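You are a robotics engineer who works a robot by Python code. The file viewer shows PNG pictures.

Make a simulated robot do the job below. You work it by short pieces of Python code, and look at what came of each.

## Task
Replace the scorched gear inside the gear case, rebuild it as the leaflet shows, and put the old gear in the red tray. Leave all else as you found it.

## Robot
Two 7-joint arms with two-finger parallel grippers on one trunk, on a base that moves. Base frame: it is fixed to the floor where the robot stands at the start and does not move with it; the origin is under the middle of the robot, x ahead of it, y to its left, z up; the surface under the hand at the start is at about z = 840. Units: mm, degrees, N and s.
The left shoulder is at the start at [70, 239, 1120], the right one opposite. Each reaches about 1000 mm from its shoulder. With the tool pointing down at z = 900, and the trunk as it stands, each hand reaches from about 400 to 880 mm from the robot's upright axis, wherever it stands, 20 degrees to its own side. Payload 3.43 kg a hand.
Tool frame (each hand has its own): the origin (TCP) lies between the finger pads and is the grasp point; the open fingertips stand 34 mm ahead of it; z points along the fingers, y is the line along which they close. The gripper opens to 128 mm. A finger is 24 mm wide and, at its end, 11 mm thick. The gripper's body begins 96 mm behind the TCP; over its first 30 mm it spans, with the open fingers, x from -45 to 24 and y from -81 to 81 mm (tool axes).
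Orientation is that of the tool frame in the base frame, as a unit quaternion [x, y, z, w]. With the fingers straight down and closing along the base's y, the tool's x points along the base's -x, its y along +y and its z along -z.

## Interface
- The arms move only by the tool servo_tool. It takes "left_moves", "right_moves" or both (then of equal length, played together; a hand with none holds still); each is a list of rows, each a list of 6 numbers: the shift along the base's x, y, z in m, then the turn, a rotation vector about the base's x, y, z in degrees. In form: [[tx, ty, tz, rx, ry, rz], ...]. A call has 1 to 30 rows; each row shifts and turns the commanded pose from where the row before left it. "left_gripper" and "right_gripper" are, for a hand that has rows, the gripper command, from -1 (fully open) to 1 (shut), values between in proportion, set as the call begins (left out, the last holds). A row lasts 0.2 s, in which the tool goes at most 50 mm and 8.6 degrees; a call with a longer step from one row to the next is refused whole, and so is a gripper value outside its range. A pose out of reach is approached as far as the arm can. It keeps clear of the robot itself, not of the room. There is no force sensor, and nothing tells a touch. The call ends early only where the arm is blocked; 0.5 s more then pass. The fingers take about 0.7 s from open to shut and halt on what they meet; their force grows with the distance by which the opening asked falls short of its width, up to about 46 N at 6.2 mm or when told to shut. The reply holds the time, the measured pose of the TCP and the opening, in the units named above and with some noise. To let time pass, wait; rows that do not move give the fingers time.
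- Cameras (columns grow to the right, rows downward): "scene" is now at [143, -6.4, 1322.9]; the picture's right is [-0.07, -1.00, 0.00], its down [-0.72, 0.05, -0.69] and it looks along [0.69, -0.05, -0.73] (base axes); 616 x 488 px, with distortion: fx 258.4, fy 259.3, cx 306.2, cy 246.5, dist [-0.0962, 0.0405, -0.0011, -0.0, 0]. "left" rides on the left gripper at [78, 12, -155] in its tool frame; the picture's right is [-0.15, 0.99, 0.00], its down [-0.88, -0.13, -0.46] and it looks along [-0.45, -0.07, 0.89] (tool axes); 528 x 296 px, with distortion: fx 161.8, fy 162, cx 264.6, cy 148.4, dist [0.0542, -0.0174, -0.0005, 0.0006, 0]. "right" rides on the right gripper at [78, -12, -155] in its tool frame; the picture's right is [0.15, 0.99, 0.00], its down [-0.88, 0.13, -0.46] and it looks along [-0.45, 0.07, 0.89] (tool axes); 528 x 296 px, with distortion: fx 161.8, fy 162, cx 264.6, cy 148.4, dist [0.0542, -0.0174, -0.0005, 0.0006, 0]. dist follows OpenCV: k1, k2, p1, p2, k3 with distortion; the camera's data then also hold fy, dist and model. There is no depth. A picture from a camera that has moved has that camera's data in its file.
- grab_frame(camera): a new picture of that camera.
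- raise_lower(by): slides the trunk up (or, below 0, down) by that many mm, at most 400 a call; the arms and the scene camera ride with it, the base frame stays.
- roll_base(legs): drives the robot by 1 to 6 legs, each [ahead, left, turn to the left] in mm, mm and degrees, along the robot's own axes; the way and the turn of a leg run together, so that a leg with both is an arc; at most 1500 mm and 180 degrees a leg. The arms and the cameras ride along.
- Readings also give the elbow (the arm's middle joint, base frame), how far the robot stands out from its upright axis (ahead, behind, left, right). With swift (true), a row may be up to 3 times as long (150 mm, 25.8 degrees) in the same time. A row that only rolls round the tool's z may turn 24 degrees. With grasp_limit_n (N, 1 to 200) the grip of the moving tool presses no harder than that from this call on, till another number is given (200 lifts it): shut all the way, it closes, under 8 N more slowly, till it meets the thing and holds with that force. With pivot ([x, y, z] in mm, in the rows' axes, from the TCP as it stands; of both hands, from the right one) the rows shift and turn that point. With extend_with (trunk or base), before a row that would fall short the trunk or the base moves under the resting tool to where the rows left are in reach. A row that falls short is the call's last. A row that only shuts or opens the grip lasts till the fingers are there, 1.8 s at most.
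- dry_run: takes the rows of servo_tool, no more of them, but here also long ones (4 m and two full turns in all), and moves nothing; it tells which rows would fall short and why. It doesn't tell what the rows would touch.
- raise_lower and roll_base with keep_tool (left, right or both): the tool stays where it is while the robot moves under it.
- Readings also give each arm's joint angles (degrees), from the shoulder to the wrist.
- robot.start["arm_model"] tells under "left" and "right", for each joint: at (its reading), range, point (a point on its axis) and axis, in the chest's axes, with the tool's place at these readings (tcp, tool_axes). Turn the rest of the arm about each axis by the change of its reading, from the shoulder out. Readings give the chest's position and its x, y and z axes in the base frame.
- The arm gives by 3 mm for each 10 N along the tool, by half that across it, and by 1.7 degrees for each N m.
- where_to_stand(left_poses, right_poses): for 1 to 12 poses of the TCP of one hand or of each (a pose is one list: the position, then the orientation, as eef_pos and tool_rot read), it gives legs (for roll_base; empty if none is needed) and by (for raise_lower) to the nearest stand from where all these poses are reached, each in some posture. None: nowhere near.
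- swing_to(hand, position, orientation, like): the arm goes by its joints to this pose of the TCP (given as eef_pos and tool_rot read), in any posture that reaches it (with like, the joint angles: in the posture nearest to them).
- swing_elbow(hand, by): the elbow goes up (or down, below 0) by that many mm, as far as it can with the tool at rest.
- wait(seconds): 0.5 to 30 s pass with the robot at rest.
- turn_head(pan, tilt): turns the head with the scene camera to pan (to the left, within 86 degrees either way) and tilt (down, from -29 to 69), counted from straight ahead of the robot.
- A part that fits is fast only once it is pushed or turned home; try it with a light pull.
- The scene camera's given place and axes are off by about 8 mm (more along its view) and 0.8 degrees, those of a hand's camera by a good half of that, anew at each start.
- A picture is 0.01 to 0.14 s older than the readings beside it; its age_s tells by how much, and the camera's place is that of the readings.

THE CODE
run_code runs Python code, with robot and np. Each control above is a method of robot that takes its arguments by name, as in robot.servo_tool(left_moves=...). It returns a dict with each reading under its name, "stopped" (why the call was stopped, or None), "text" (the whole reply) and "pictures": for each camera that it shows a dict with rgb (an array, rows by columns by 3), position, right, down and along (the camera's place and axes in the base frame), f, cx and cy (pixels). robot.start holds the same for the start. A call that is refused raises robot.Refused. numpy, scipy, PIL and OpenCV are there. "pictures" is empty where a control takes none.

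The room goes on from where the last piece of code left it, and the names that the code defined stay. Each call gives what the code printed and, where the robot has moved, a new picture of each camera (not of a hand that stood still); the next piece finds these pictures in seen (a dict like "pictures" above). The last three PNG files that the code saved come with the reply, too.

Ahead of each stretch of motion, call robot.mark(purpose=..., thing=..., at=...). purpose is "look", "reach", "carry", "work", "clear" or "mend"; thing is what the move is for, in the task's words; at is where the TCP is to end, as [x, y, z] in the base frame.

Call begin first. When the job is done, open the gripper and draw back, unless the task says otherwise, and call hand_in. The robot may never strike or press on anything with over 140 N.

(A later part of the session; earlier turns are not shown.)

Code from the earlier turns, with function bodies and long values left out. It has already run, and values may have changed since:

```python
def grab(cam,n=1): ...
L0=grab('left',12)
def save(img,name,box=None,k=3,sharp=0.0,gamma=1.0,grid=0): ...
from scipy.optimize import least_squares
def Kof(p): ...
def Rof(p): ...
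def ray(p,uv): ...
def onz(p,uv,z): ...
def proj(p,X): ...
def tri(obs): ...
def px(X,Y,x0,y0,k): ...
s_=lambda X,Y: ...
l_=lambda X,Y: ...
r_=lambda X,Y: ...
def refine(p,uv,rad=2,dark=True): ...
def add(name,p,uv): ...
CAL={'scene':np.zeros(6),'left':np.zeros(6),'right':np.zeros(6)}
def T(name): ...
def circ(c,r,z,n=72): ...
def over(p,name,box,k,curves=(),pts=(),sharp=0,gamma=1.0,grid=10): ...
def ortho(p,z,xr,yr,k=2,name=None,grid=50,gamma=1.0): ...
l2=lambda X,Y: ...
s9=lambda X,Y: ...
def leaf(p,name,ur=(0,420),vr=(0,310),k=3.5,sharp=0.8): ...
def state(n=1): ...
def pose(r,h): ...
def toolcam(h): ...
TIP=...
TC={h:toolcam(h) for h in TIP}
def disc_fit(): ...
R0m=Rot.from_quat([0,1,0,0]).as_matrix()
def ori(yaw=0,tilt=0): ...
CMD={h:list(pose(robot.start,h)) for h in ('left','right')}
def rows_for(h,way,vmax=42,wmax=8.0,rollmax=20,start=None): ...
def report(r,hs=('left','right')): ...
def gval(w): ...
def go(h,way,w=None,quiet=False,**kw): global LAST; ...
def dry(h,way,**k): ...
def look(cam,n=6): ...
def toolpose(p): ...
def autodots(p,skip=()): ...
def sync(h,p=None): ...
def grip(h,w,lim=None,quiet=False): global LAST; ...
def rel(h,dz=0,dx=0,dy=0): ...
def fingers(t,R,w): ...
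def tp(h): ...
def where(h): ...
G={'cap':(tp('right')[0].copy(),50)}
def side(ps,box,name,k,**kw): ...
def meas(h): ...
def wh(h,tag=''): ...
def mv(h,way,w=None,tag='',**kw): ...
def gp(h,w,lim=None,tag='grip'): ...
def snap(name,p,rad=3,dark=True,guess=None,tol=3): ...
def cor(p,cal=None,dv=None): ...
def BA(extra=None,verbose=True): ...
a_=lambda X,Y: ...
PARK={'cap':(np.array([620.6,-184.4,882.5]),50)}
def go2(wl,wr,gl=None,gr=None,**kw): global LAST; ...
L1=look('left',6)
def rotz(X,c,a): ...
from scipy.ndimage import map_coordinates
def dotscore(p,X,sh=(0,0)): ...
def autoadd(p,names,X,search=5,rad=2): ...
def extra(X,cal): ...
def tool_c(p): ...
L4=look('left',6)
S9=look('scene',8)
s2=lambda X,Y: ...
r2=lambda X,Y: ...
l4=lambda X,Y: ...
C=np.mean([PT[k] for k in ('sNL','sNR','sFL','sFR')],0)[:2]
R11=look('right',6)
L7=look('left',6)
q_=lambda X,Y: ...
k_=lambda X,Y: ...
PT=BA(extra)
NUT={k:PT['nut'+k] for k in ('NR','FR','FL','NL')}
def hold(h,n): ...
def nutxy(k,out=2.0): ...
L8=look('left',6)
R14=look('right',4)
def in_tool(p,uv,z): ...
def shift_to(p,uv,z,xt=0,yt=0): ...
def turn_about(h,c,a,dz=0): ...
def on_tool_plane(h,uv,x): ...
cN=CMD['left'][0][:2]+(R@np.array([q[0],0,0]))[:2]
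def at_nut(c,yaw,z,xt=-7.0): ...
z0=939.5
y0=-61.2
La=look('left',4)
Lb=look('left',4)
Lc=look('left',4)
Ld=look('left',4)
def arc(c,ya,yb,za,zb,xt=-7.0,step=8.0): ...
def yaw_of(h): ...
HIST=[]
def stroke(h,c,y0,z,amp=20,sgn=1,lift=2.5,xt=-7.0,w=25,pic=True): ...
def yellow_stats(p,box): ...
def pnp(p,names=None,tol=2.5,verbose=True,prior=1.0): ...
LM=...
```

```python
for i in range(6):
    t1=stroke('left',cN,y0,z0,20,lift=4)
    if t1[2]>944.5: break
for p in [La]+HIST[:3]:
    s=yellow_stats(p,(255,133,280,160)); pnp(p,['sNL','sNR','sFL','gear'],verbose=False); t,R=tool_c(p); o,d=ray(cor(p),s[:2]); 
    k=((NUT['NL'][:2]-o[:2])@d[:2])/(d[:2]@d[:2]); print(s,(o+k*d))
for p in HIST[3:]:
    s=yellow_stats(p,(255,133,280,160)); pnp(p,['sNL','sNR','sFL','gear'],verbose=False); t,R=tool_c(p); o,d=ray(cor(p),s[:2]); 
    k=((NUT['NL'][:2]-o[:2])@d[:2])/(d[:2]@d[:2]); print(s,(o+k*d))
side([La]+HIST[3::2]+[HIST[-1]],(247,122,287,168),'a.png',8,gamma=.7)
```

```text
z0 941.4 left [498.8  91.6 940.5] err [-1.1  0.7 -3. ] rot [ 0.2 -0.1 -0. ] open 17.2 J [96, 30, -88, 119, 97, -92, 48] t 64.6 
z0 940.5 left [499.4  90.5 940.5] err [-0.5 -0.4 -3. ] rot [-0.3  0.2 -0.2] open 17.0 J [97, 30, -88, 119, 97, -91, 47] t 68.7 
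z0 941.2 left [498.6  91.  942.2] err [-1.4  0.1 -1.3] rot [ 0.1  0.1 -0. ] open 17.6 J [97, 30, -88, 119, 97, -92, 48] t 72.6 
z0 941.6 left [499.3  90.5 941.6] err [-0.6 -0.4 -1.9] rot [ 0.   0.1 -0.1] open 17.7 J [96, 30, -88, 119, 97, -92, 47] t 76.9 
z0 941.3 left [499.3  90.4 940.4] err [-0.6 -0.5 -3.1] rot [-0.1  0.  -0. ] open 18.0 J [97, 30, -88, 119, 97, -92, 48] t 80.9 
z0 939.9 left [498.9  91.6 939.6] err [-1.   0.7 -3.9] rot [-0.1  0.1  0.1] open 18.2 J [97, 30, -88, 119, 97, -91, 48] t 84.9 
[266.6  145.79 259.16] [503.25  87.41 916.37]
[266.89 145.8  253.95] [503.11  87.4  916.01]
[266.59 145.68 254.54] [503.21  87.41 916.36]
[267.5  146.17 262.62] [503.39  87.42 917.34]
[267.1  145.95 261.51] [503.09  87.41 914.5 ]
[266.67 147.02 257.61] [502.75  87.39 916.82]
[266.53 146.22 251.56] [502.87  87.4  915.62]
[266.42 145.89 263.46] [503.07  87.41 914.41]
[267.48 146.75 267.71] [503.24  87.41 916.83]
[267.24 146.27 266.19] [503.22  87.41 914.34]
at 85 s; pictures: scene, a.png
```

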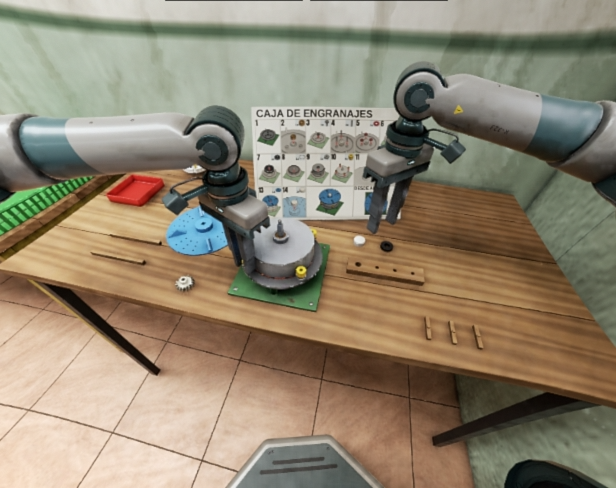

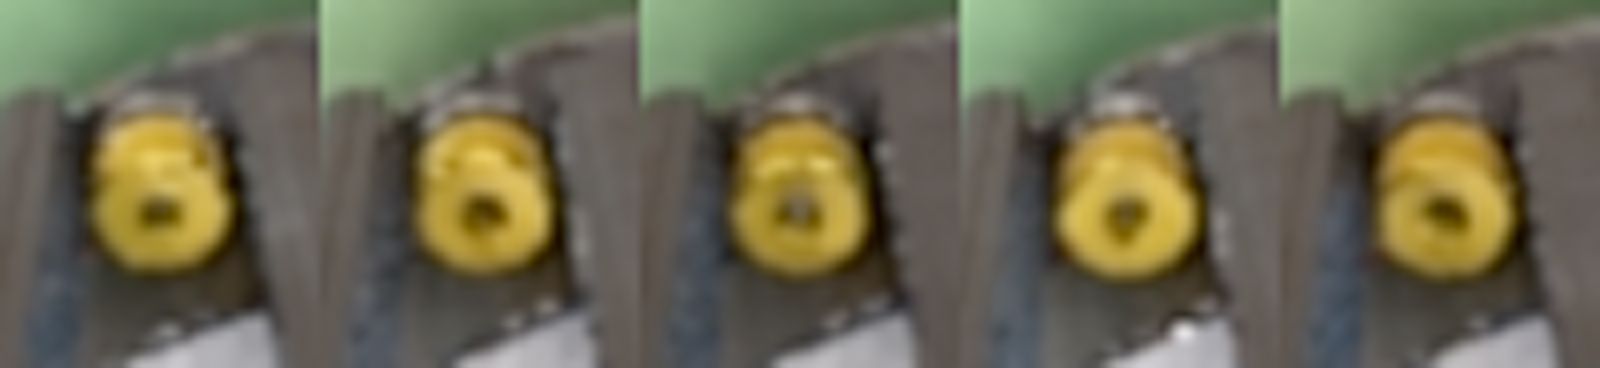

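```python
def edges(p,X,chan,sign=0,rng=2.5,dv=None,minc=8):
    """for ordered 3D curve points X: find the strongest edge along the normal. returns idx, found uv, normals"""
    uv=proj(cor(p,dv=dv),X); tg=np.gradient(uv,axis=0); nr=np.c_[tg[:,1],-tg[:,0]]; nr/=np.linalg.norm(nr,axis=1)[:,None]+1e-9
    g=chan(p['f32']); s=np.arange(-rng-1,rng+1.01,0.1); out=[]
    for i in range(len(X)):
        q=uv[i]+s[:,None]*nr[i]
        if q.min()<1 or q[:,0].max()>g.shape[1]-2 or q[:,1].max()>g.shape[0]-2: continue
        v=map_coordinates(g,[q[:,1],q[:,0]],order=1); d=(v[20:]-v[:-20]); d=np.abs(d) if sign==0 else d*sign
        j=np.argmax(d)
        if d[j]<minc or j==0 or j==len(d)-1: continue
        w=np.clip(d-0.6*d[j],0,None); lo=j; hi=j
        while lo>0 and w[lo-1]>0: lo-=1
        while hi<len(w)-1 and w[hi+1]>0: hi+=1
        off=(w[lo:hi+1]*s[10:-10][lo:hi+1]).sum()/w[lo:hi+1].sum()
        out.append((i,uv[i]+off*nr[i],nr[i],off))
    return out
def arcpts(c,r,z,a0,a1,n=30):
    a=np.radians(np.linspace(a0,a1,n)); return np.c_[c[0]+r*np.cos(a),c[1]+r*np.sin(a),np.full(n,z)]
gray=lambda f:f.mean(2); yel=lambda f:(f[...,0]+f[...,1])/2-f[...,2]; grn=lambda f:f[...,1]-(f[...,0]+f[...,2])/2
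Lnow=look('left',6)
for p in [La]+HIST:
    a=edges(p,arcpts(NUT['NL'],10.3,919,-79-50,-79+50,25),yel,minc=20)
    b=edges(p,arcpts(C,70,938,114,128,25),gray,minc=30,rng=3.5)
    c=edges(p,arcpts(C,93.5,890,108,128,25),grn,minc=10,rng=3)
    f=lambda e:np.median([x[3]*np.sign(x[2][1]) for x in e]) if e else np.nan
    print(len(a),len(b),len(c),np.round([f(a),f(b),f(c)],2),'rel',round(f(a)-(0.7*f(b)+0.3*f(c)),2))
over(HIST[-1],'a.png',(240,115,295,175),16,[arcpts(NUT['NL'],10.3,919,-79-50,-79+50,25),arcpts(C,70,938,114,128,25),arcpts(C,93.5,890,108,128,25)])
S20=look('scene',8); side([S9,S20],(232,245,272,285),'b.png',18,gamma=.7)
```

```text
25 25 22 [0.24 0.04 0.69] rel 0.01
25 25 23 [ 0.09 -0.22  0.3 ] rel 0.15
25 25 23 [ 0.21 -0.28  0.57] rel 0.23
25 25 23 [0.57 0.03 0.79] rel 0.31
25 25 22 [-0.24 -0.69 -0.15] rel 0.28
25 25 22 [ 0.5  -0.79  0.53] rel 0.89
25 25 22 [ 0.12 -0.23  0.26] rel 0.2
25 25 21 [-0.12 -0.67  0.02] rel 0.34
25 25 23 [ 0.38 -0.31  0.42] rel 0.47
25 25 22 [-0.08 -0.84 -0.05] rel 0.52
at 85 s; pictures: a.png, b.png
```

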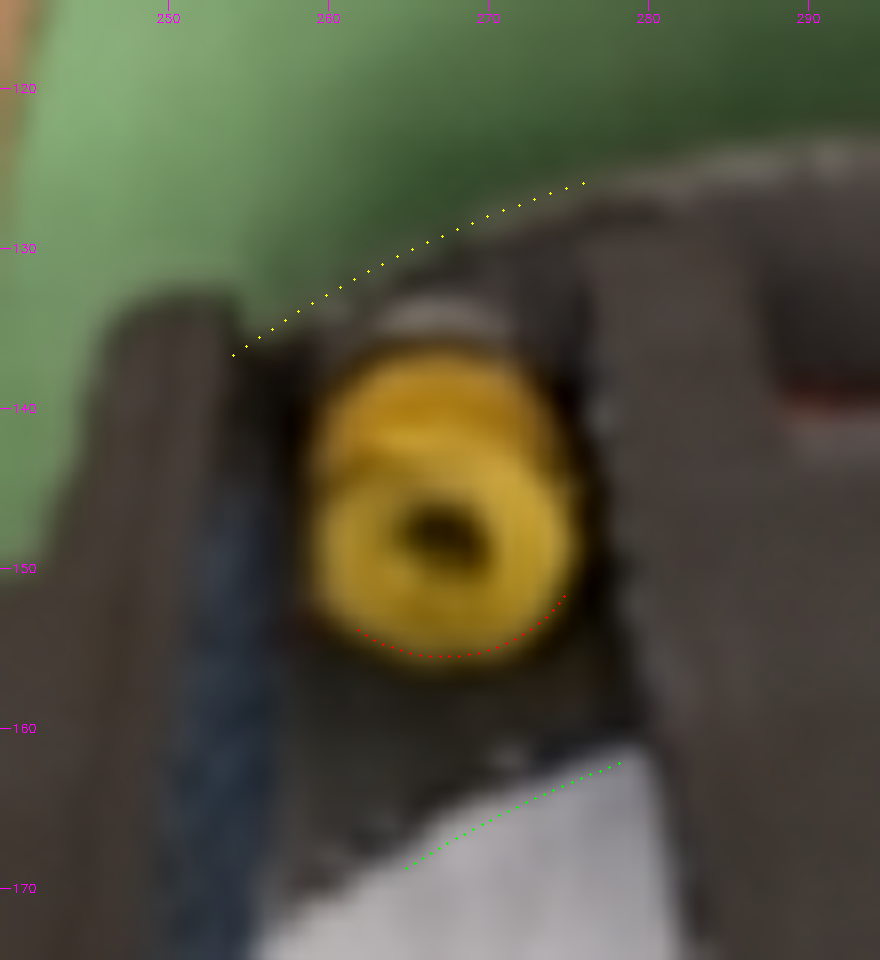

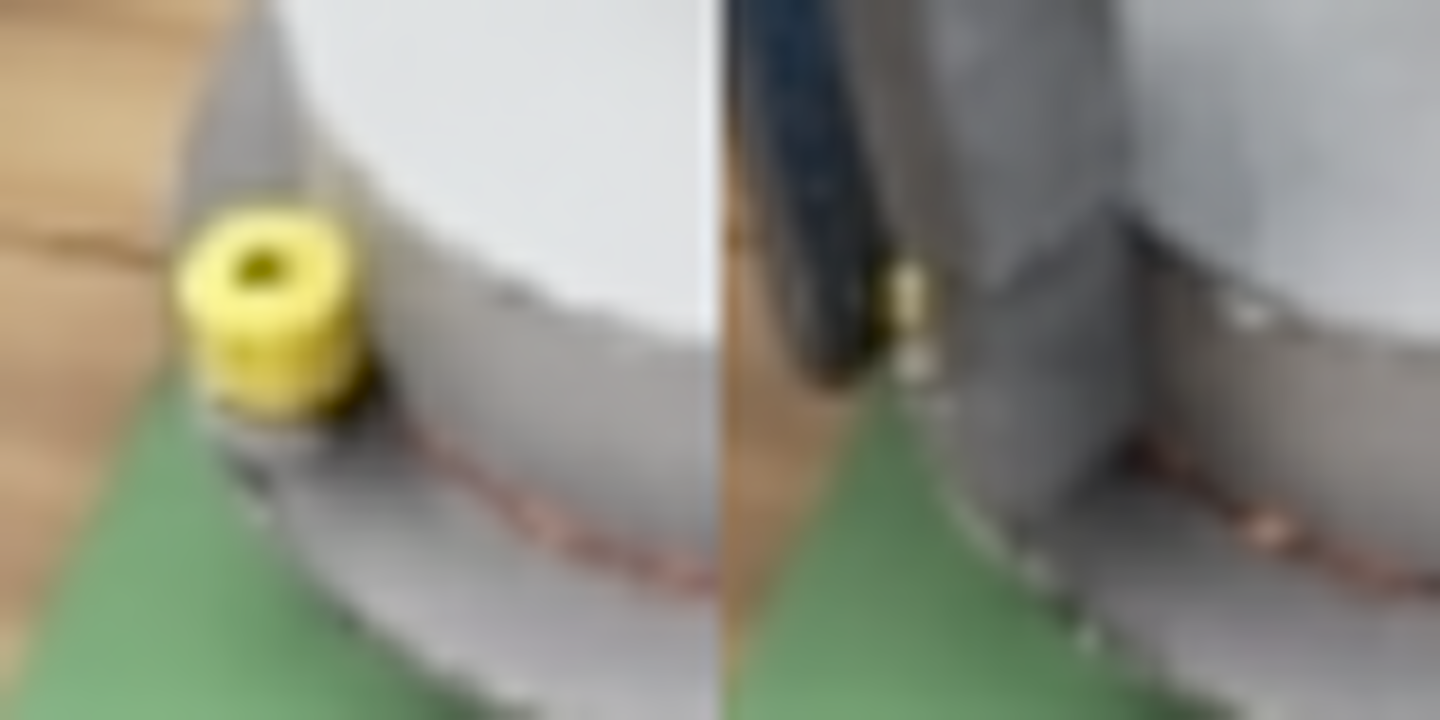

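```python
import datetime; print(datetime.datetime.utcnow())
def rise(p):
    a=edges(p,arcpts(NUT['NL'],10.3,919,-79-50,-79+50,25),yel,minc=20)
    b=edges(p,arcpts(C,70,938,114,128,25),gray,minc=30,rng=3.5)
    c=edges(p,arcpts(C,93.5,890,108,128,25),grn,minc=10,rng=3)
    f=lambda e:np.median([x[3]*np.sign(x[2][1]) for x in e]) if e else np.nan
    return round(f(a)-(0.7*f(b)+0.3*f(c)),2)
for i in range(9):
    t1=stroke('left',cN,y0,z0+1,20,lift=4); print('   rise px',rise(HIST[-1]))
    if t1[2]>945.2: break
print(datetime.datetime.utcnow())
side([La]+HIST[-7::2],(247,122,287,168),'a.png',8,gamma=.7)
```

```text
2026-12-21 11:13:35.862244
z0 940.7 left [499.1  91.  941.8] err [-0.8  0.1 -2.7] rot [-0.2  0.2 -0.1] open 18.2 J [96, 30, -88, 119, 97, -92, 47] t 89.1 
   rise px 0.38
z0 942.8 left [499.   90.7 941.7] err [-0.9 -0.2 -2.8] rot [0.  0.  0.2] open 17.9 J [96, 30, -88, 119, 97, -92, 48] t 93.3 
   rise px 0.82
z0 942.2 left [499.7  91.6 942.8] err [-0.2  0.7 -1.7] rot [-0.1  0.3 -0. ] open 17.8 J [96, 30, -88, 119, 97, -92, 48] t 97.5 
   rise px 0.7
z0 942.3 left [499.2  91.2 942.3] err [-0.7  0.3 -2.2] rot [-0.2 -0.2 -0. ] open 17.3 J [96, 30, -88, 119, 97, -92, 48] t 101.6 
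   rise px 0.58
z0 941.4 left [499.5  90.6 941.7] err [-0.5 -0.3 -2.8] rot [ 0.  0. -0.] open 16.9 J [97, 30, -88, 119, 97, -92, 48] t 106.0 
   rise px 0.92
z0 942.3 left [499.1  90.4 942.3] err [-0.9 -0.5 -2.2] rot [-0.1 -0.1 -0.3] open 17.7 J [96, 30, -88, 119, 97, -92, 48] t 110.1 
   rise px 1.03
z0 941.1 left [499.4  89.7 940.5] err [-0.6 -1.2 -4. ] rot [ 0.1  0.1 -0.3] open 18.0 J [96, 30, -88, 119, 97, -92, 48] t 114.2 
   rise px 1.13
z0 942.0 left [499.6  91.5 942.2] err [-0.4  0.6 -2.3] rot [-0.  -0.1 -0.1] open 18.2 J [96, 30, -87, 119, 97, -92, 48] t 118.4 
   rise px 0.86
z0 942.4 left [499.7  91.1 941.4] err [-0.2  0.2 -3.1] rot [0.  0.  0.2] open 18.2 J [96, 30, -88, 119, 97, -92, 48] t 122.5 
   rise px 1.02
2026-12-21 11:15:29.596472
at 122 s; pictures: scene, a.png
```

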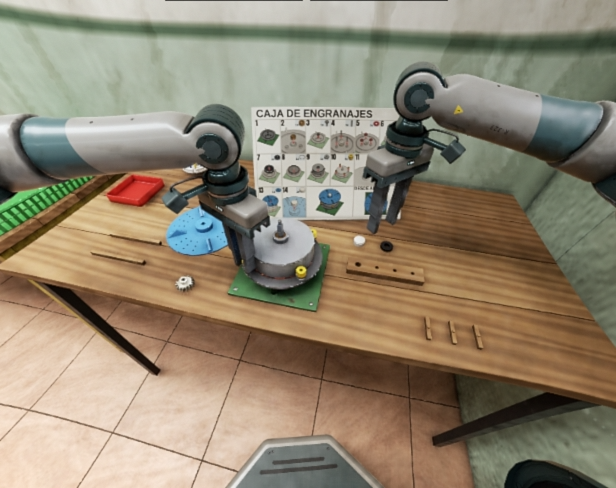

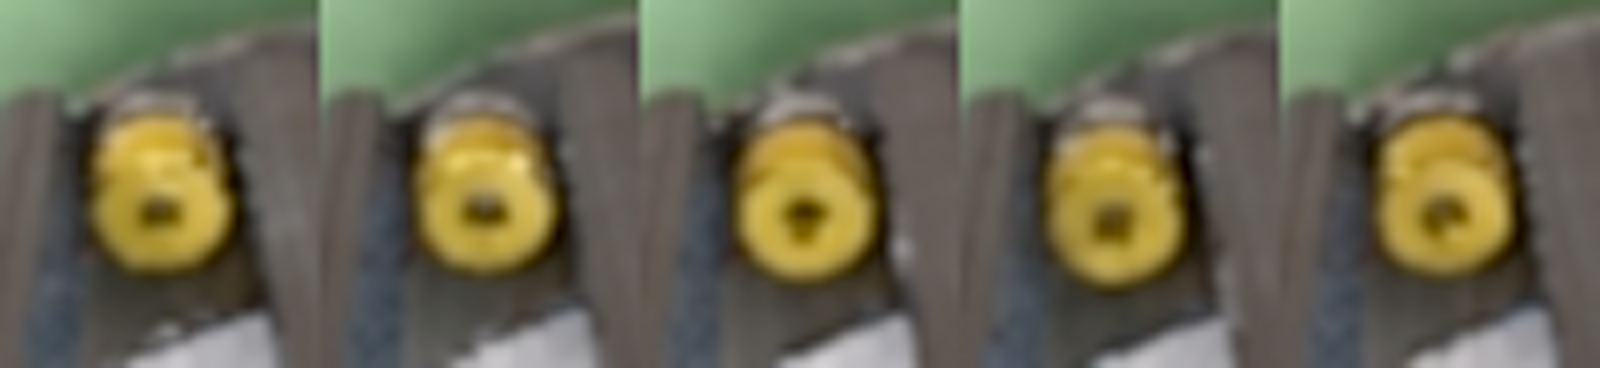

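```python
TURN={'NL':34+3*36+15*40}
for i in range(12):
    t1=stroke('left',cN,y0,z0+2,20,lift=4.5); TURN['NL']+=40; print('   rise px',rise(HIST[-1]),TURN)
    if t1[2]>946.5: break
side([La]+HIST[-7::2],(247,122,287,168),'a.png',8,gamma=.7)
```

```text
z0 943.2 left [499.   90.8 942.9] err [-1.  -0.1 -3.1] rot [ 0.1 -0.1 -0.1] open 18.7 J [97, 30, -88, 119, 98, -92, 48] t 126.6 
   rise px 0.69 {'NL': 782}
z0 942.7 left [499.7  91.4 942.2] err [-0.3  0.5 -3.8] rot [-0.1  0.1 -0.1] open 18.2 J [96, 30, -87, 119, 98, -92, 47] t 130.8 
   rise px 0.94 {'NL': 822}
z0 943.4 left [499.1  90.7 943.2] err [-0.8 -0.2 -2.8] rot [ 0.3 -0.2 -0. ] open 17.8 J [97, 30, -88, 119, 97, -92, 48] t 134.6 
   rise px 0.9 {'NL': 862}
z0 943.1 left [499.6  91.9 943.4] err [-0.3  1.  -2.6] rot [ 0.1 -0.  -0. ] open 17.0 J [96, 30, -87, 119, 97, -93, 48] t 138.7 
   rise px 1.08 {'NL': 902}
z0 942.6 left [498.7  91.3 942.3] err [-1.2  0.3 -3.7] rot [0.1 0.1 0.1] open 17.2 J [96, 30, -88, 119, 97, -92, 48] t 143.0 
   rise px 0.63 {'NL': 942}
z0 942.7 left [499.1  91.3 942.9] err [-0.9  0.4 -3.1] rot [ 0.2 -0.1 -0.3] open 17.1 J [96, 30, -88, 119, 97, -92, 47] t 147.0 
   rise px 0.95 {'NL': 982}
z0 943.3 left [498.2  90.7 942.7] err [-1.8 -0.2 -3.3] rot [ 0.4 -0.  -0. ] open 18.1 J [96, 30, -87, 119, 97, -93, 48] t 151.0 
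   rise px 1.12 {'NL': 1022}
z0 943.3 left [498.   91.1 943.9] err [-2.   0.2 -2.1] rot [-0.1  0.1 -0. ] open 18.2 J [97, 30, -88, 119, 98, -92, 47] t 155.2 
   rise px 1.3 {'NL': 1062}
z0 942.8 left [499.1  90.9 942.4] err [-0.8 -0.  -3.6] rot [ 0.1 -0.   0.1] open 18.0 J [96, 30, -87, 119, 97, -93, 48] t 159.4 
   rise px 1.56 {'NL': 1102}
z0 941.8 left [499.4  91.  941.8] err [-0.5  0.1 -4.2] rot [ 0.   0.1 -0. ] open 18.5 J [96, 30, -88, 119, 97, -92, 48] t 163.5 
   rise px 1.29 {'NL': 1142}
z0 941.5 left [498.5  91.3 941.9] err [-1.5  0.4 -4.1] rot [ 0.3  0.1 -0. ] open 18.2 J [96, 30, -88, 119, 97, -92, 48] t 167.6 
   rise px 1.37 {'NL': 1182}
z0 943.7 left [499.3  90.8 945. ] err [-0.6 -0.1 -1. ] rot [-0.  -0.1 -0.1] open 17.9 J [97, 30, -88, 119, 97, -92, 48] t 171.7 
   rise px 1.34 {'NL': 1222}
at 172 s; pictures: scene, a.png
```

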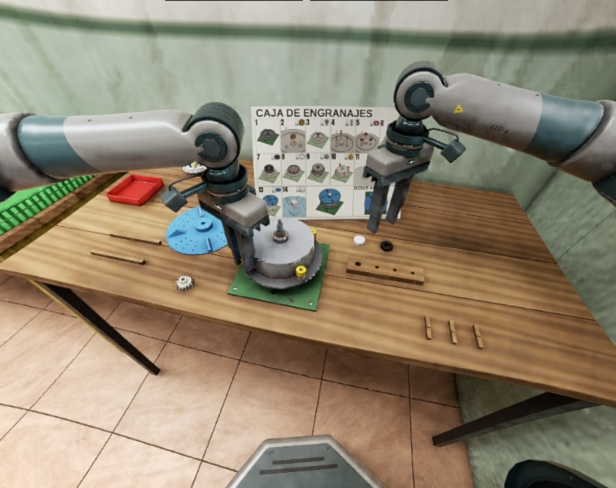

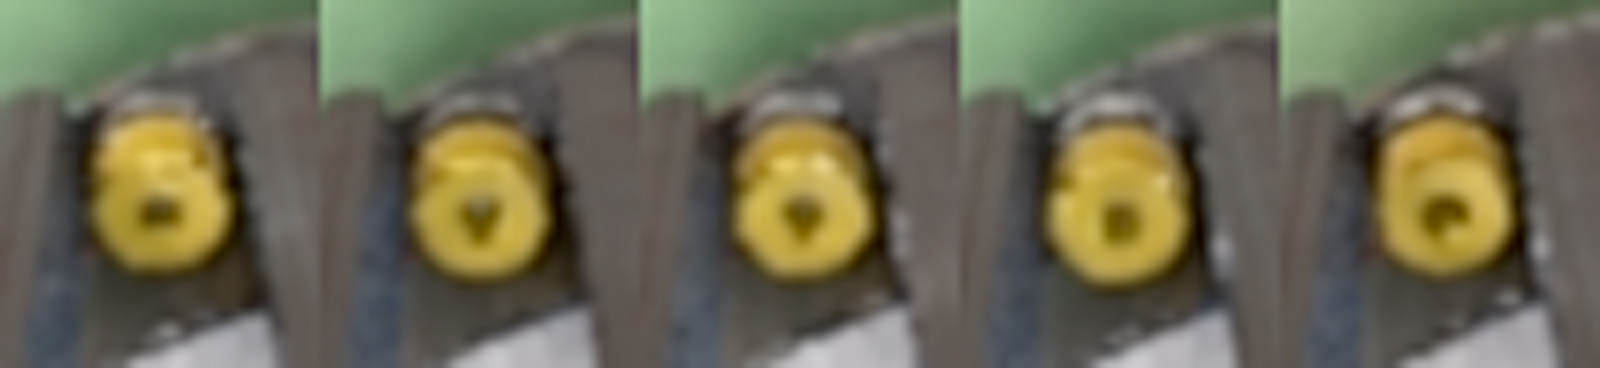

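```python
t1=mv('left',[(rel('left',2.5),None,2.5)])
if t1[2]<946.8:
    for i in range(10):
        t1=stroke('left',cN,y0,z0+3,20,lift=4.5); TURN['NL']+=40; print('   rise px',rise(HIST[-1]),TURN)
        if t1[2]>947.3: break
side([La]+HIST[-7::2],(247,122,287,168),'a.png',8,gamma=.7)
```

```text
left [499.3  90.7 945. ] err [-0.6 -0.2 -3.5] rot [ 0.1 -0.1 -0.2] open 17.9 J [97, 30, -88, 119, 97, -92, 48] t 172.1 
z0 944.3 left [499.4  91.2 944.5] err [-0.6  0.3 -2.5] rot [0.3 0.  0.1] open 17.5 J [96, 30, -87, 119, 97, -93, 48] t 176.2 
   rise px 1.14 {'NL': 1262}
z0 944.0 left [499.2  91.4 943.9] err [-0.8  0.5 -3.1] rot [-0.1  0.3 -0.3] open 16.9 J [96, 30, -88, 119, 97, -92, 47] t 180.3 
   rise px 1.0 {'NL': 1302}
z0 945.0 left [498.8  91.  944.6] err [-1.1  0.1 -2.4] rot [ 0.3  0.  -0.2] open 17.4 J [97, 30, -87, 119, 98, -93, 48] t 184.1 
   rise px 1.73 {'NL': 1342}
z0 944.0 left [498.8  91.2 942.6] err [-1.1  0.3 -4.4] rot [0.1 0.2 0.2] open 18.1 J [97, 30, -88, 119, 98, -92, 48] t 188.2 
   rise px 1.04 {'NL': 1382}
z0 943.2 left [499.5  91.6 942.7] err [-0.5  0.7 -4.3] rot [-0.1  0.1 -0.2] open 18.2 J [96, 30, -87, 119, 97, -93, 47] t 192.2 
   rise px 1.31 {'NL': 1422}
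z0 944.0 left [497.8  90.9 948.9] err [-2.1 -0.   1.9] rot [ 0.1 -0.  -0.1] open 18.3 J [96, 30, -87, 119, 98, -93, 48] t 196.5 
   rise px 1.4 {'NL': 1462}
at 196 s; pictures: scene, left, a.png
```

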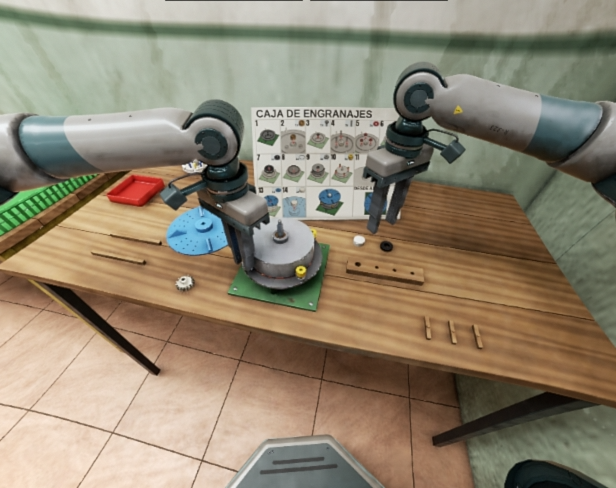

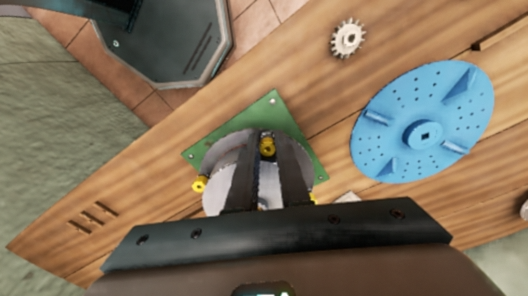

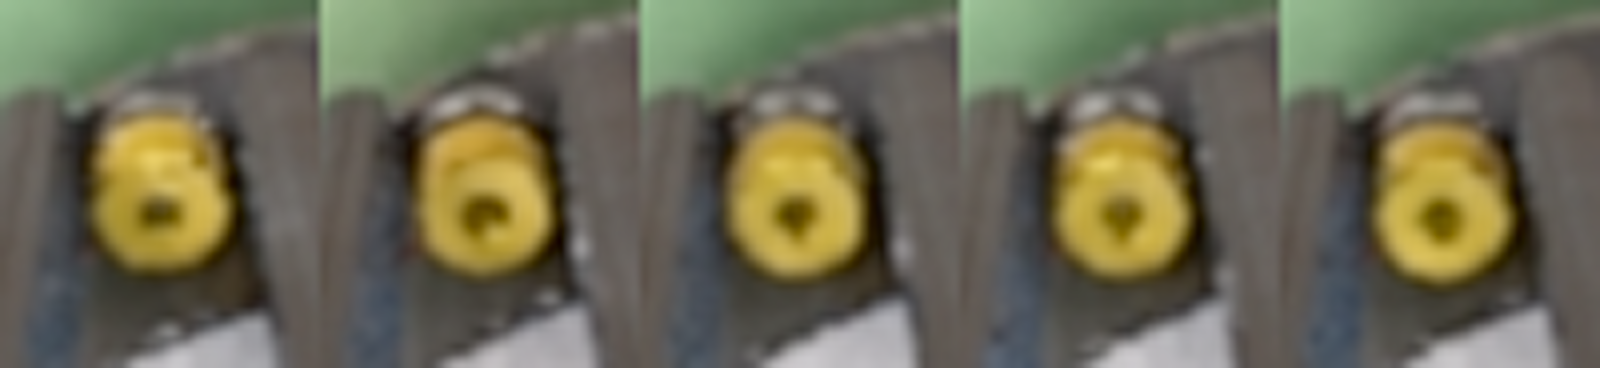

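```python
LnutNL=look('left',6); G['NL']=(meas('left'),yaw_of('left')); CN={'NL':cN.copy()}
Cc=np.array([543.4,15.4]); ANG={'NL':118.7,'FL':28.7,'FR':-61.3,'NR':-151.3}
NP={k:Cc+82*np.array([np.cos(np.radians(a)),np.sin(np.radians(a))]) for k,a in ANG.items()}; print(NP,NUT)
robot.mark(purpose='carry',thing='near-left yellow nut',at=[560,180,878])
x=at_nut(NP['NR'],28.7,975,-7.5)
go2([(rel('left',16),None,6),(rel('left',26,-4,14),None,15),((552,170,940),None,35),((560,180,890),None,25),((560,180,876),None,4.7)],
    hold('right',3)+[((480,-80,995),None),(x[0],x[1],30),(x[0]-[0,0,10],None)],gr=30)
R16=look('right',6); S21=look('scene',8); L16=look('left',6)
t,R=toolpose(R16)
over(R16,'a.png',(200,70,330,190),9,[circ(NP['NR'],10,919),circ(NP['NR'],10,903),circ(Cc,70,938,200),fingers(t,R,30)],[PT[k] for k in ('sNR','sNL','nutNR')],gamma=.9)
side([S9,S21],(232,245,272,285),'b.png',18,gamma=.7)
save(L16,'c.png',(60,60,300,220),6,grid=10,gamma=.8)
```

```text
{'NL': array([504.02,  87.33]), 'FL': array([615.33,  54.78]), 'FR': array([582.78, -56.53]), 'NR': array([471.47, -23.98])} {'NR': array([471.84, -23.49, 918.87]), 'FR': array([582.54, -56.24, 919.24]), 'FL': array([615.09,  51.12, 915.18]), 'NL': array([503.26,  87.41, 919.82])}
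 left [558.4 179.4 878.6] err [-1.6 -0.6  2.6] rot [-0.1  0.  -0.3] open 18.3 J [90, 40, -91, 112, 90, -89, 30] t 200.2 
 right [467.3 -28.4 964.5] err [ 2.4 -0.9 -0.5] rot [ 0.   0.  -0.3] open 29.9 J [97, 22, -85, 119, -80, 94, -111] t 200.2
at 200 s; pictures: scene, right, left, a.png, b.png, c.png
```

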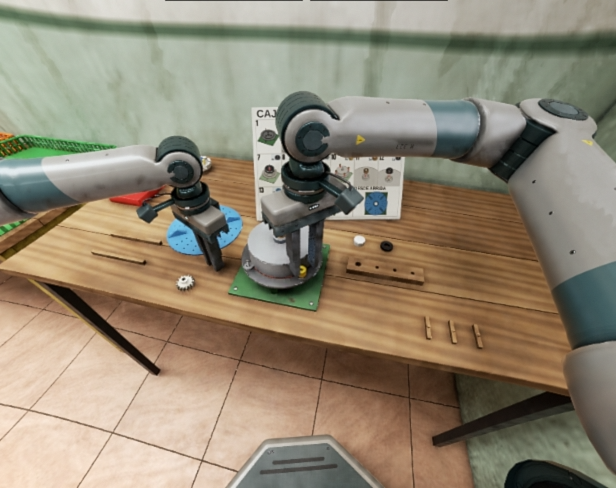

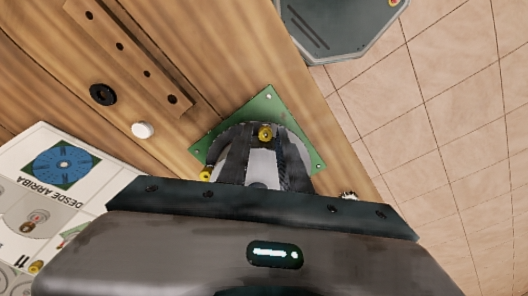

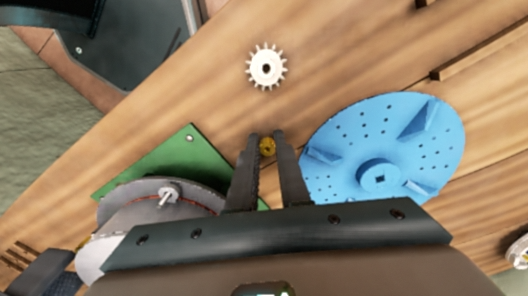

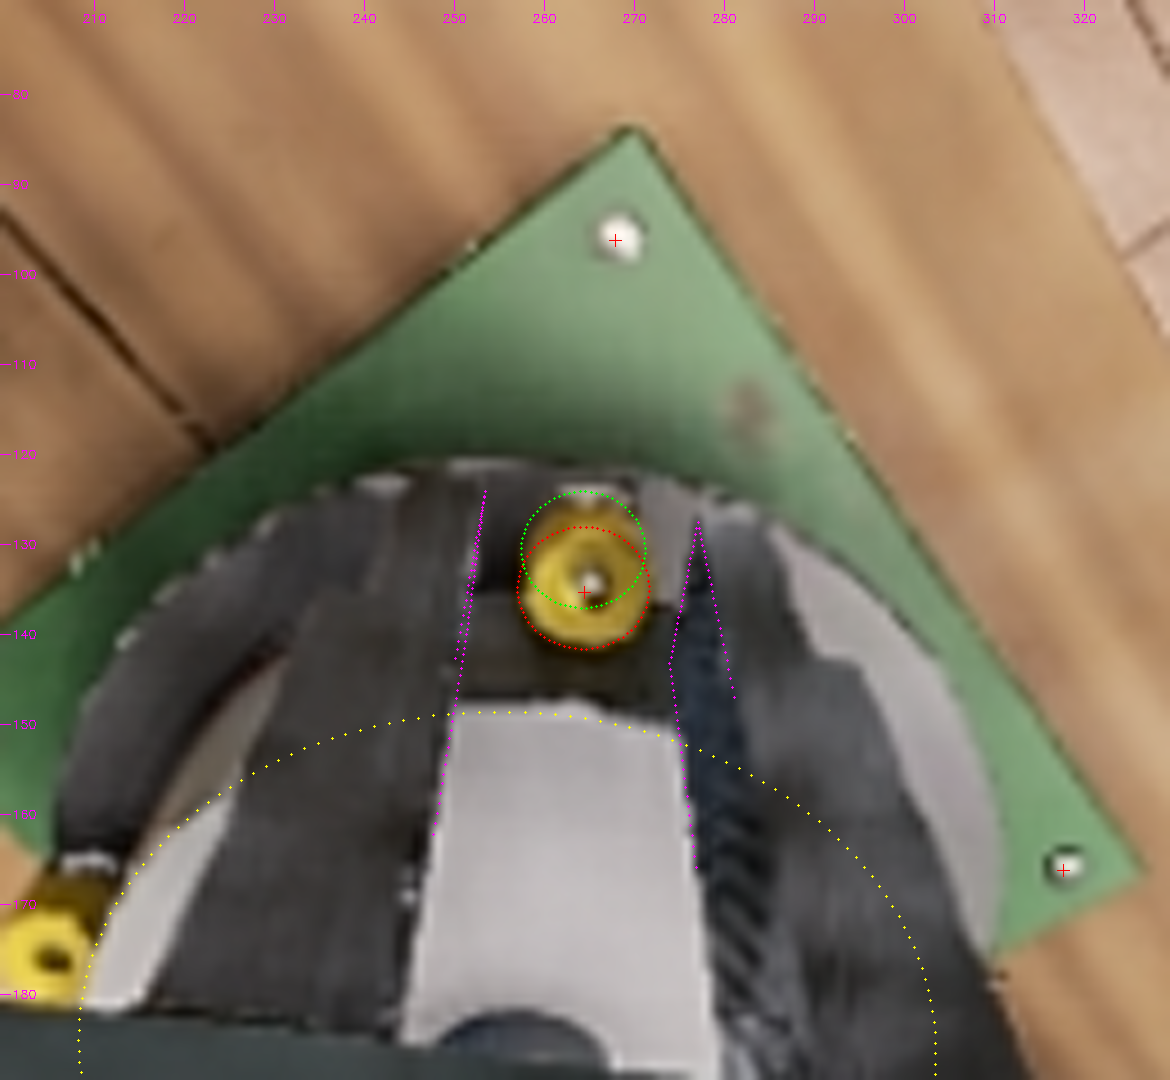

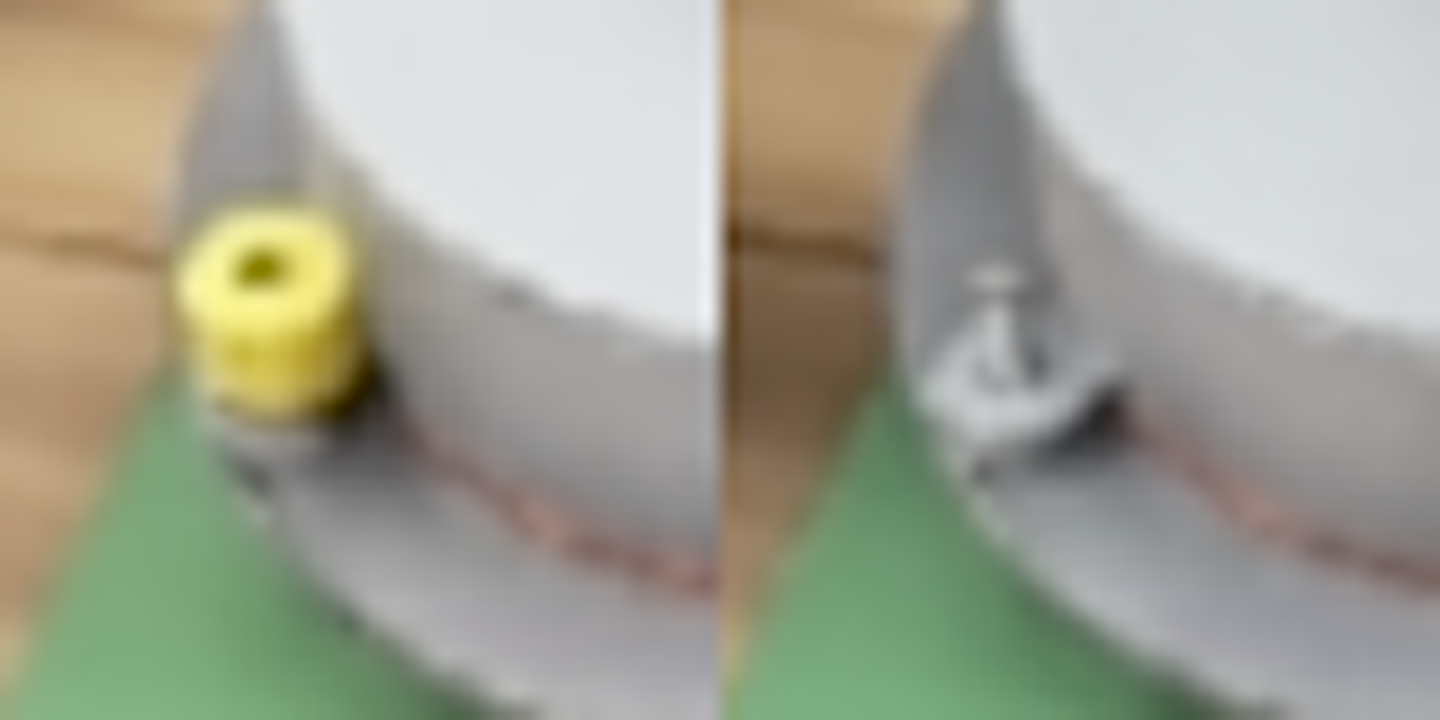

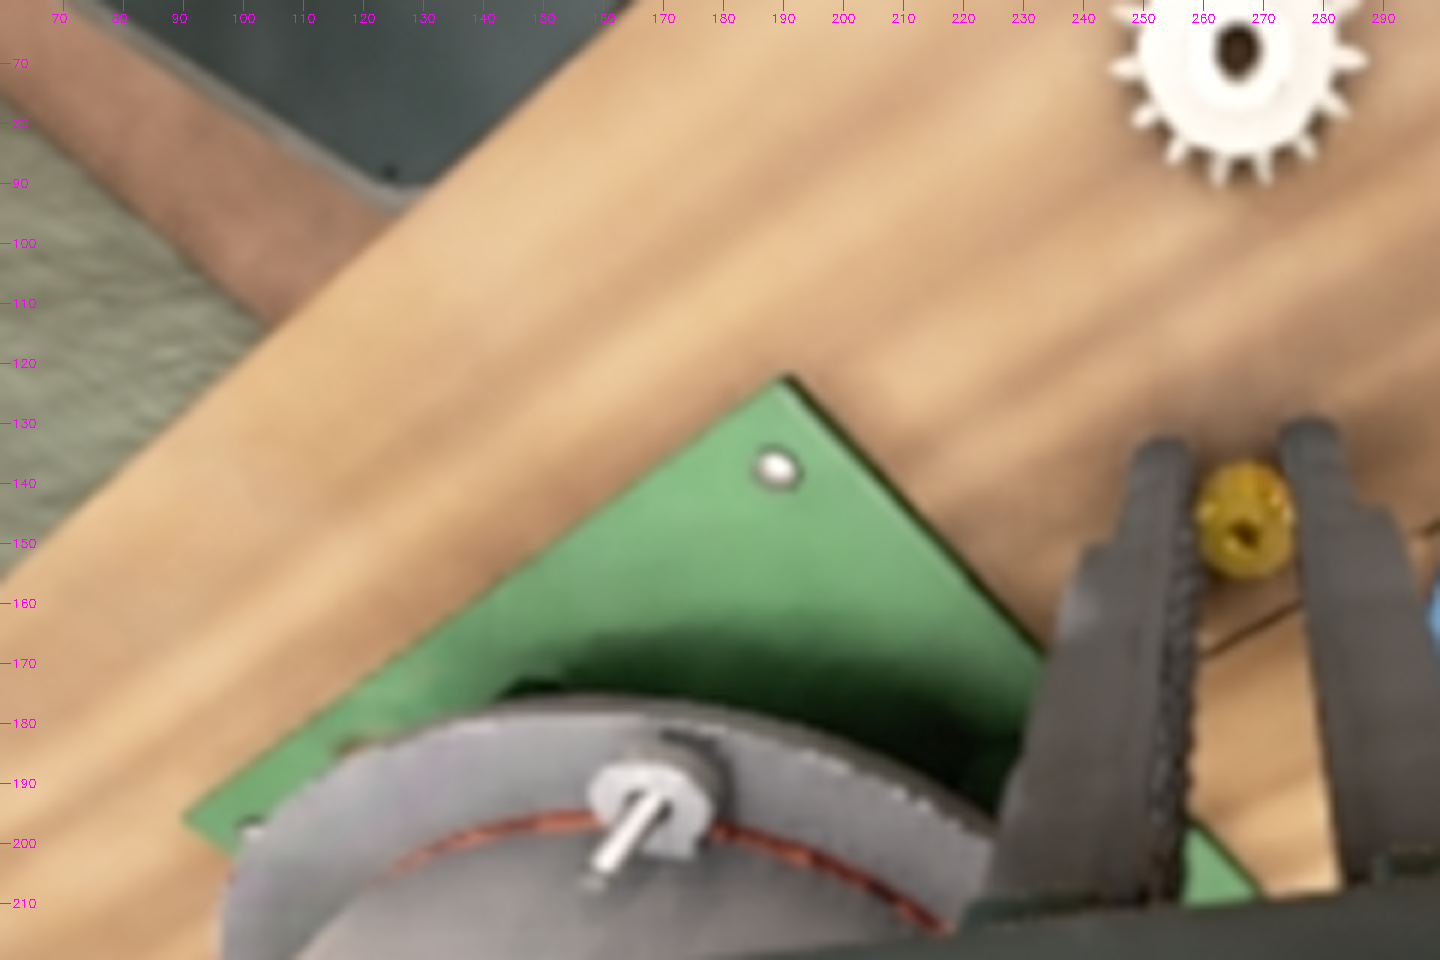

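```python
PARK['NL']=(meas('left'),yaw_of('left'))
x=at_nut(NP['FL'],-151.3,975,-7.5)
wl=[(rel('left',30),None,15),((600,165,975),ori(-90)),((632,110,985),ori(-130)),(x[0],x[1]),(x[0]-[0,0,12],None)]
dry('left',wl+[at_nut(NP['FL'],-173,940,-7.5),at_nut(NP['FL'],-129,940,-7.5)])
pnp(R16,['sNR','sNL','h0','h1','h2','h3'])
d=shift_to(R16,(264.7,134.7),919.3,-7.5,0); t=meas('right')
CN['NR']=CMD['right'][0][:2]+d+(CMD['right'][1]@np.array([-7.5,0,0]))[:2]; Z0={'NR':CMD['right'][0][2]+941-t[2]}; print(CN,Z0)
robot.mark(purpose='clear',thing='near-left yellow nut',at=[560,180,908])
gp('left',30); L16b=look('left',4)
robot.mark(purpose='reach',thing='far-left and near-right yellow nuts',at=[x[0][0],x[0][1],941])
go2(wl,[(at_nut(CN['NR'],28.7,Z0['NR'],-7.5)[0],None,8)],gr=26)
L17=look('left',6); R17=look('right',6)
t,R=toolpose(L17)
over(L17,'a.png',(200,70,330,190),8,[circ(NP['FL'],10,919),circ(NP['FL'],10,903),circ(Cc,70,938,200),fingers(t,R,30)],[PT[k] for k in ('sFR','sNL','sFL')],gamma=.9)
t,R=toolpose(R17)
over(R17,'b.png',(230,110,300,175),10,[circ(NP['NR'],10,919),circ(NP['NR'],10,903),circ(Cc,70,938,200),fingers(t,R,26)],gamma=.9)
side([L16,L16b],(240,120,295,170),'c.png',10)
```

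```text
27 every row is in reach
['sNR', 'sNL', 'h0', 'h1', 'h2', 'h3'] dv [ 0.67 -0.31  0.03 -0.05 -0.07  0.06] res 0.2717196093223606
in tool [-5.75  1.89 45.8 ] shift [-2.44  0.83]
{'NL': array([505.19,  86.3 ]), 'NR': array([469.03, -23.15])} {'NR': np.float64(941.5463311730396)}
grip left [558.1 180.  877.1] err [-1.9 -0.   1.1] rot [-0.1 -0.1 -0.1] open 30.3 J [90, 40, -91, 112, 90, -89, 31] t 201.6 
 left [619.4  57.7 965. ] err [-2.5 -0.6  2. ] rot [ 0.1  0.1 -0.2] open 30.3 J [95, 21, -84, 92, 95, -97, -80] t 205.6 
 right [464.7 -27.5 944.2] err [ 2.3 -0.7  2.7] rot [-0.1  0.1 -0.3] open 25.7 J [96, 21, -86, 120, -82, 93, -110] t 205.6
at 206 s; pictures: scene, right, left, a.png, b.png, c.png
```

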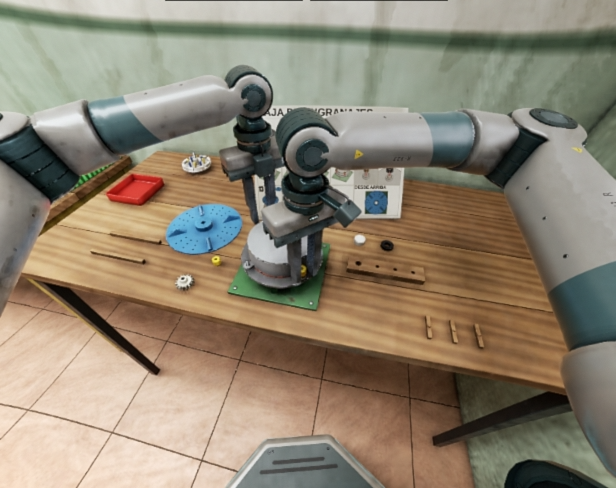

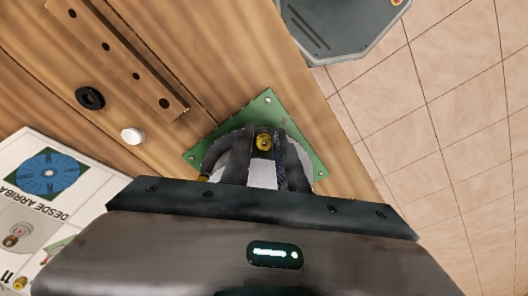

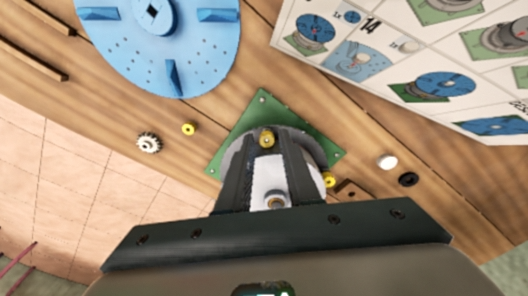

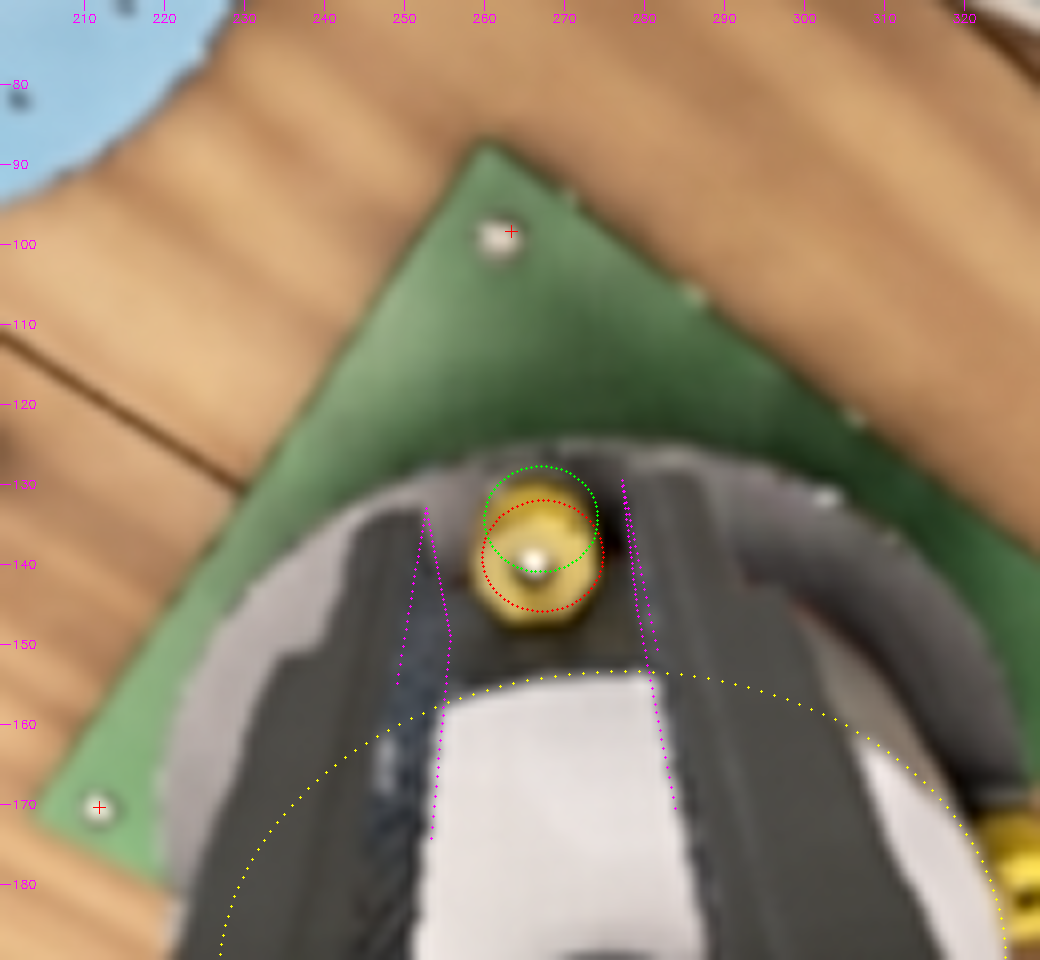

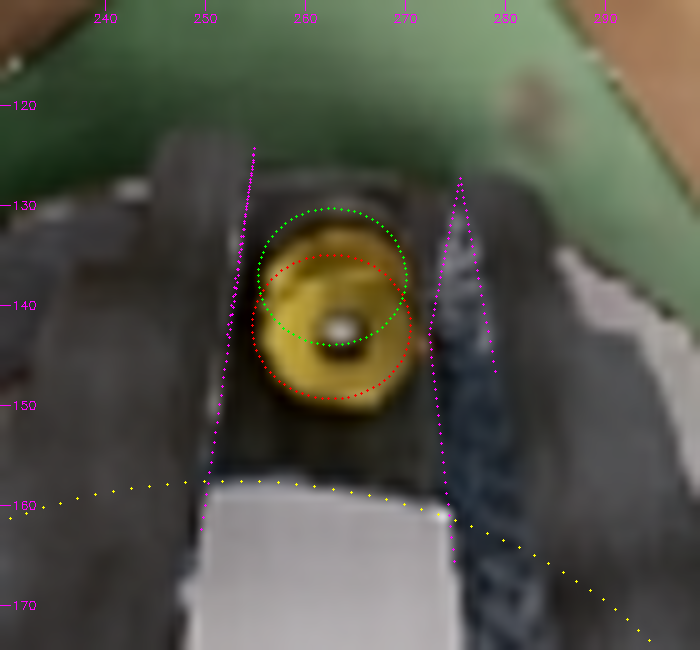

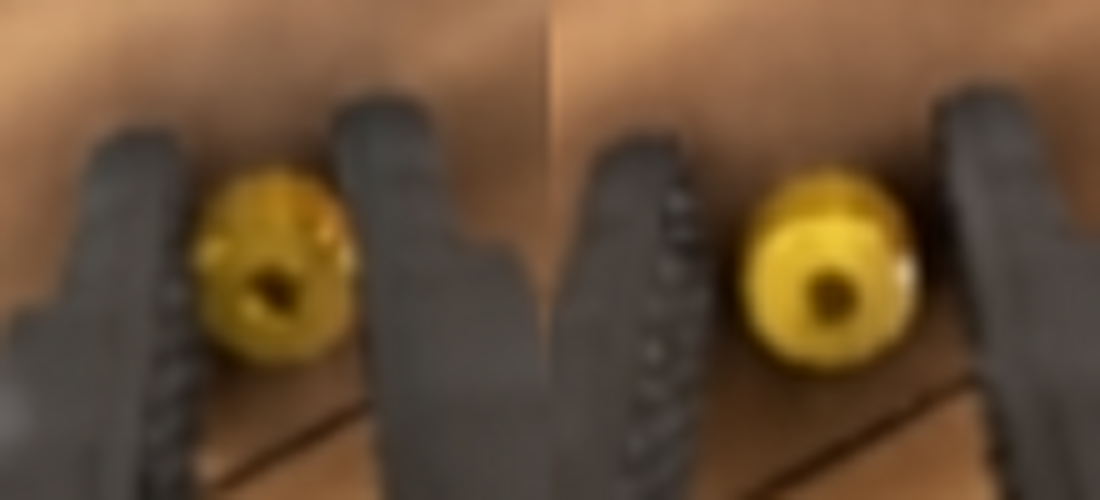

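```python
def addlm(p,names,tol=3.0):
    for n in names:
        uv=proj(cor(p),PT[n])[0]
        if not(6<uv[0]<p['rgb'].shape[1]-7 and 6<uv[1]<p['rgb'].shape[0]-7): continue
        dark,rad=LM[n]; u2=refine(p,refine(p,uv,rad,dark),rad,dark)
        if np.linalg.norm(u2-uv)<tol: add(n,p,u2)
        else: print('skip',n,uv,u2)
addlm(L17,['sFL','sNL','sFR','gear']); addlm(L8,['sNL','sNR','sFL','gear']); addlm(L16,['sNL','gear'],4); addlm(R16,['sNR','sNL','h0','h1','h2','h3']); addlm(R14,['sNR','sFR','h1','h2'])
add('nutFL',L17,(266.3,140.1)); add('nutNL',L8,(267.3,136.4)); add('nutNR',R16,(264.7,134.7))
def extra(X,cal):
    r=[]
    for h in TIP: r+=list(((proj(cor(TC[h],cal),[a for a,b in TIP[h]])-np.array([b for a,b in TIP[h]]))/0.4).ravel())
    z=np.array([X[n][2] for n in ('sNL','sNR','sFL','sFR')]); r+=list((z-z.mean())/0.2); r.append((X['h1'][2]-X['h3'][2])/0.3)
    z=np.array([X[n][2] for n in X if n.startswith('nut')]); r+=list((z-z.mean())/0.3)
    z=np.array([X[n][2] for n in X if n.startswith('dot')]); r+=list((z-z.mean())/0.6)
    return r
PT=BA(extra); print((np.array(extra(PT,CAL))[:16]*0.4).round(1))
for n in PT:
    if n[0] in 'snpg': print(n,PT[n],np.abs(np.array(T(n)[1])).max())
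for n,p in dict(L0=L0,L1=L1,L4=L4,L7=L7,L8=L8,L16=L16,L17=L17,R11=R11,R14=R14,R16=R16).items(): print(n,p['dv'])
pnp(R17,['sNR','sNL','sFR','h0','h1','h2','h3'])
dl=shift_to(L17,(266.3,140.1),919.3,-7.5,0); dr=shift_to(R17,(263.3,142.6),919.3,-7.5,0)
```

```text
rms 0.5476733193571105 {'scene': array([-0.27,  1.25,  3.06,  0.88,  0.36, -0.81]), 'left': array([-2.86, -5.39,  3.22, -0.08,  0.09,  0.05]), 'right': array([ 0.05,  1.92, -3.93, -0.18,  0.38, -0.22])}
[-0.2  1.  -0.4  0.7 -0.  -0.1  0.   0.1  0.6  0.5  0.7 -0.3 -0.2  0.5 -0.  -0.4]
sNL [483.91 122.26 847.04] 0.4
sNR [436.89 -42.52 847.02] 0.6
gear [505.65 239.72 859.74] 0.3
nutNR [471.64 -23.71 919.14] 0.6
pcNR [421.2  -52.29 846.31] 0.3
pcNRb [420.63 -52.37 840.74] 0.2
sFR [601.17 -90.08 847.18] 0.5
sFL [648.23  75.34 847.12] 0.2
nutFR [582.27 -56.36 919.28] 0.1
nutNL [503.17  87.25 919.4 ] 0.3
pin [543.26  15.37 989.99] 0.2
nutFL [614.15  55.89 919.19] 0.4
L0 [-0.27 -0.51 -0.1   0.   -0.06  0.06]
L1 [-1.32  1.1   0.06  0.08  0.05 -0.07]
L4 [-1.84 -0.03  0.17  0.03 -0.05  0.04]
L7 [ 0.84  0.19 -0.   -0.02  0.07 -0.  ]
L8 [ 0.26  0.48  0.23  0.02  0.04 -0.04]
L16 [ 0.12 -0.01 -0.27  0.   -0.    0.02]
L17 [ 0.07  0.01 -0.34  0.01 -0.03 -0.03]
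R11 [-0.26 -0.19  0.07  0.04  0.    0.04]
R14 [ 0.02 -0.02  0.09  0.   -0.01 -0.02]
R16 [ 0.49 -0.11  0.24 -0.03 -0.06  0.05]
['sNR', 'sNL', 'sFR', 'h0', 'h1', 'h2', 'h3'] dv [ 0.83 -0.53 -1.38  0.02 -0.04 -0.02] res 0.4745077417716459
in tool [-5.93 -0.6  45.75] shift [1.09 1.28]
in tool [-7.78  0.34 24.37] shift [0.09 0.44]
at 206 s; pictures: none, as the robot has not moved
```

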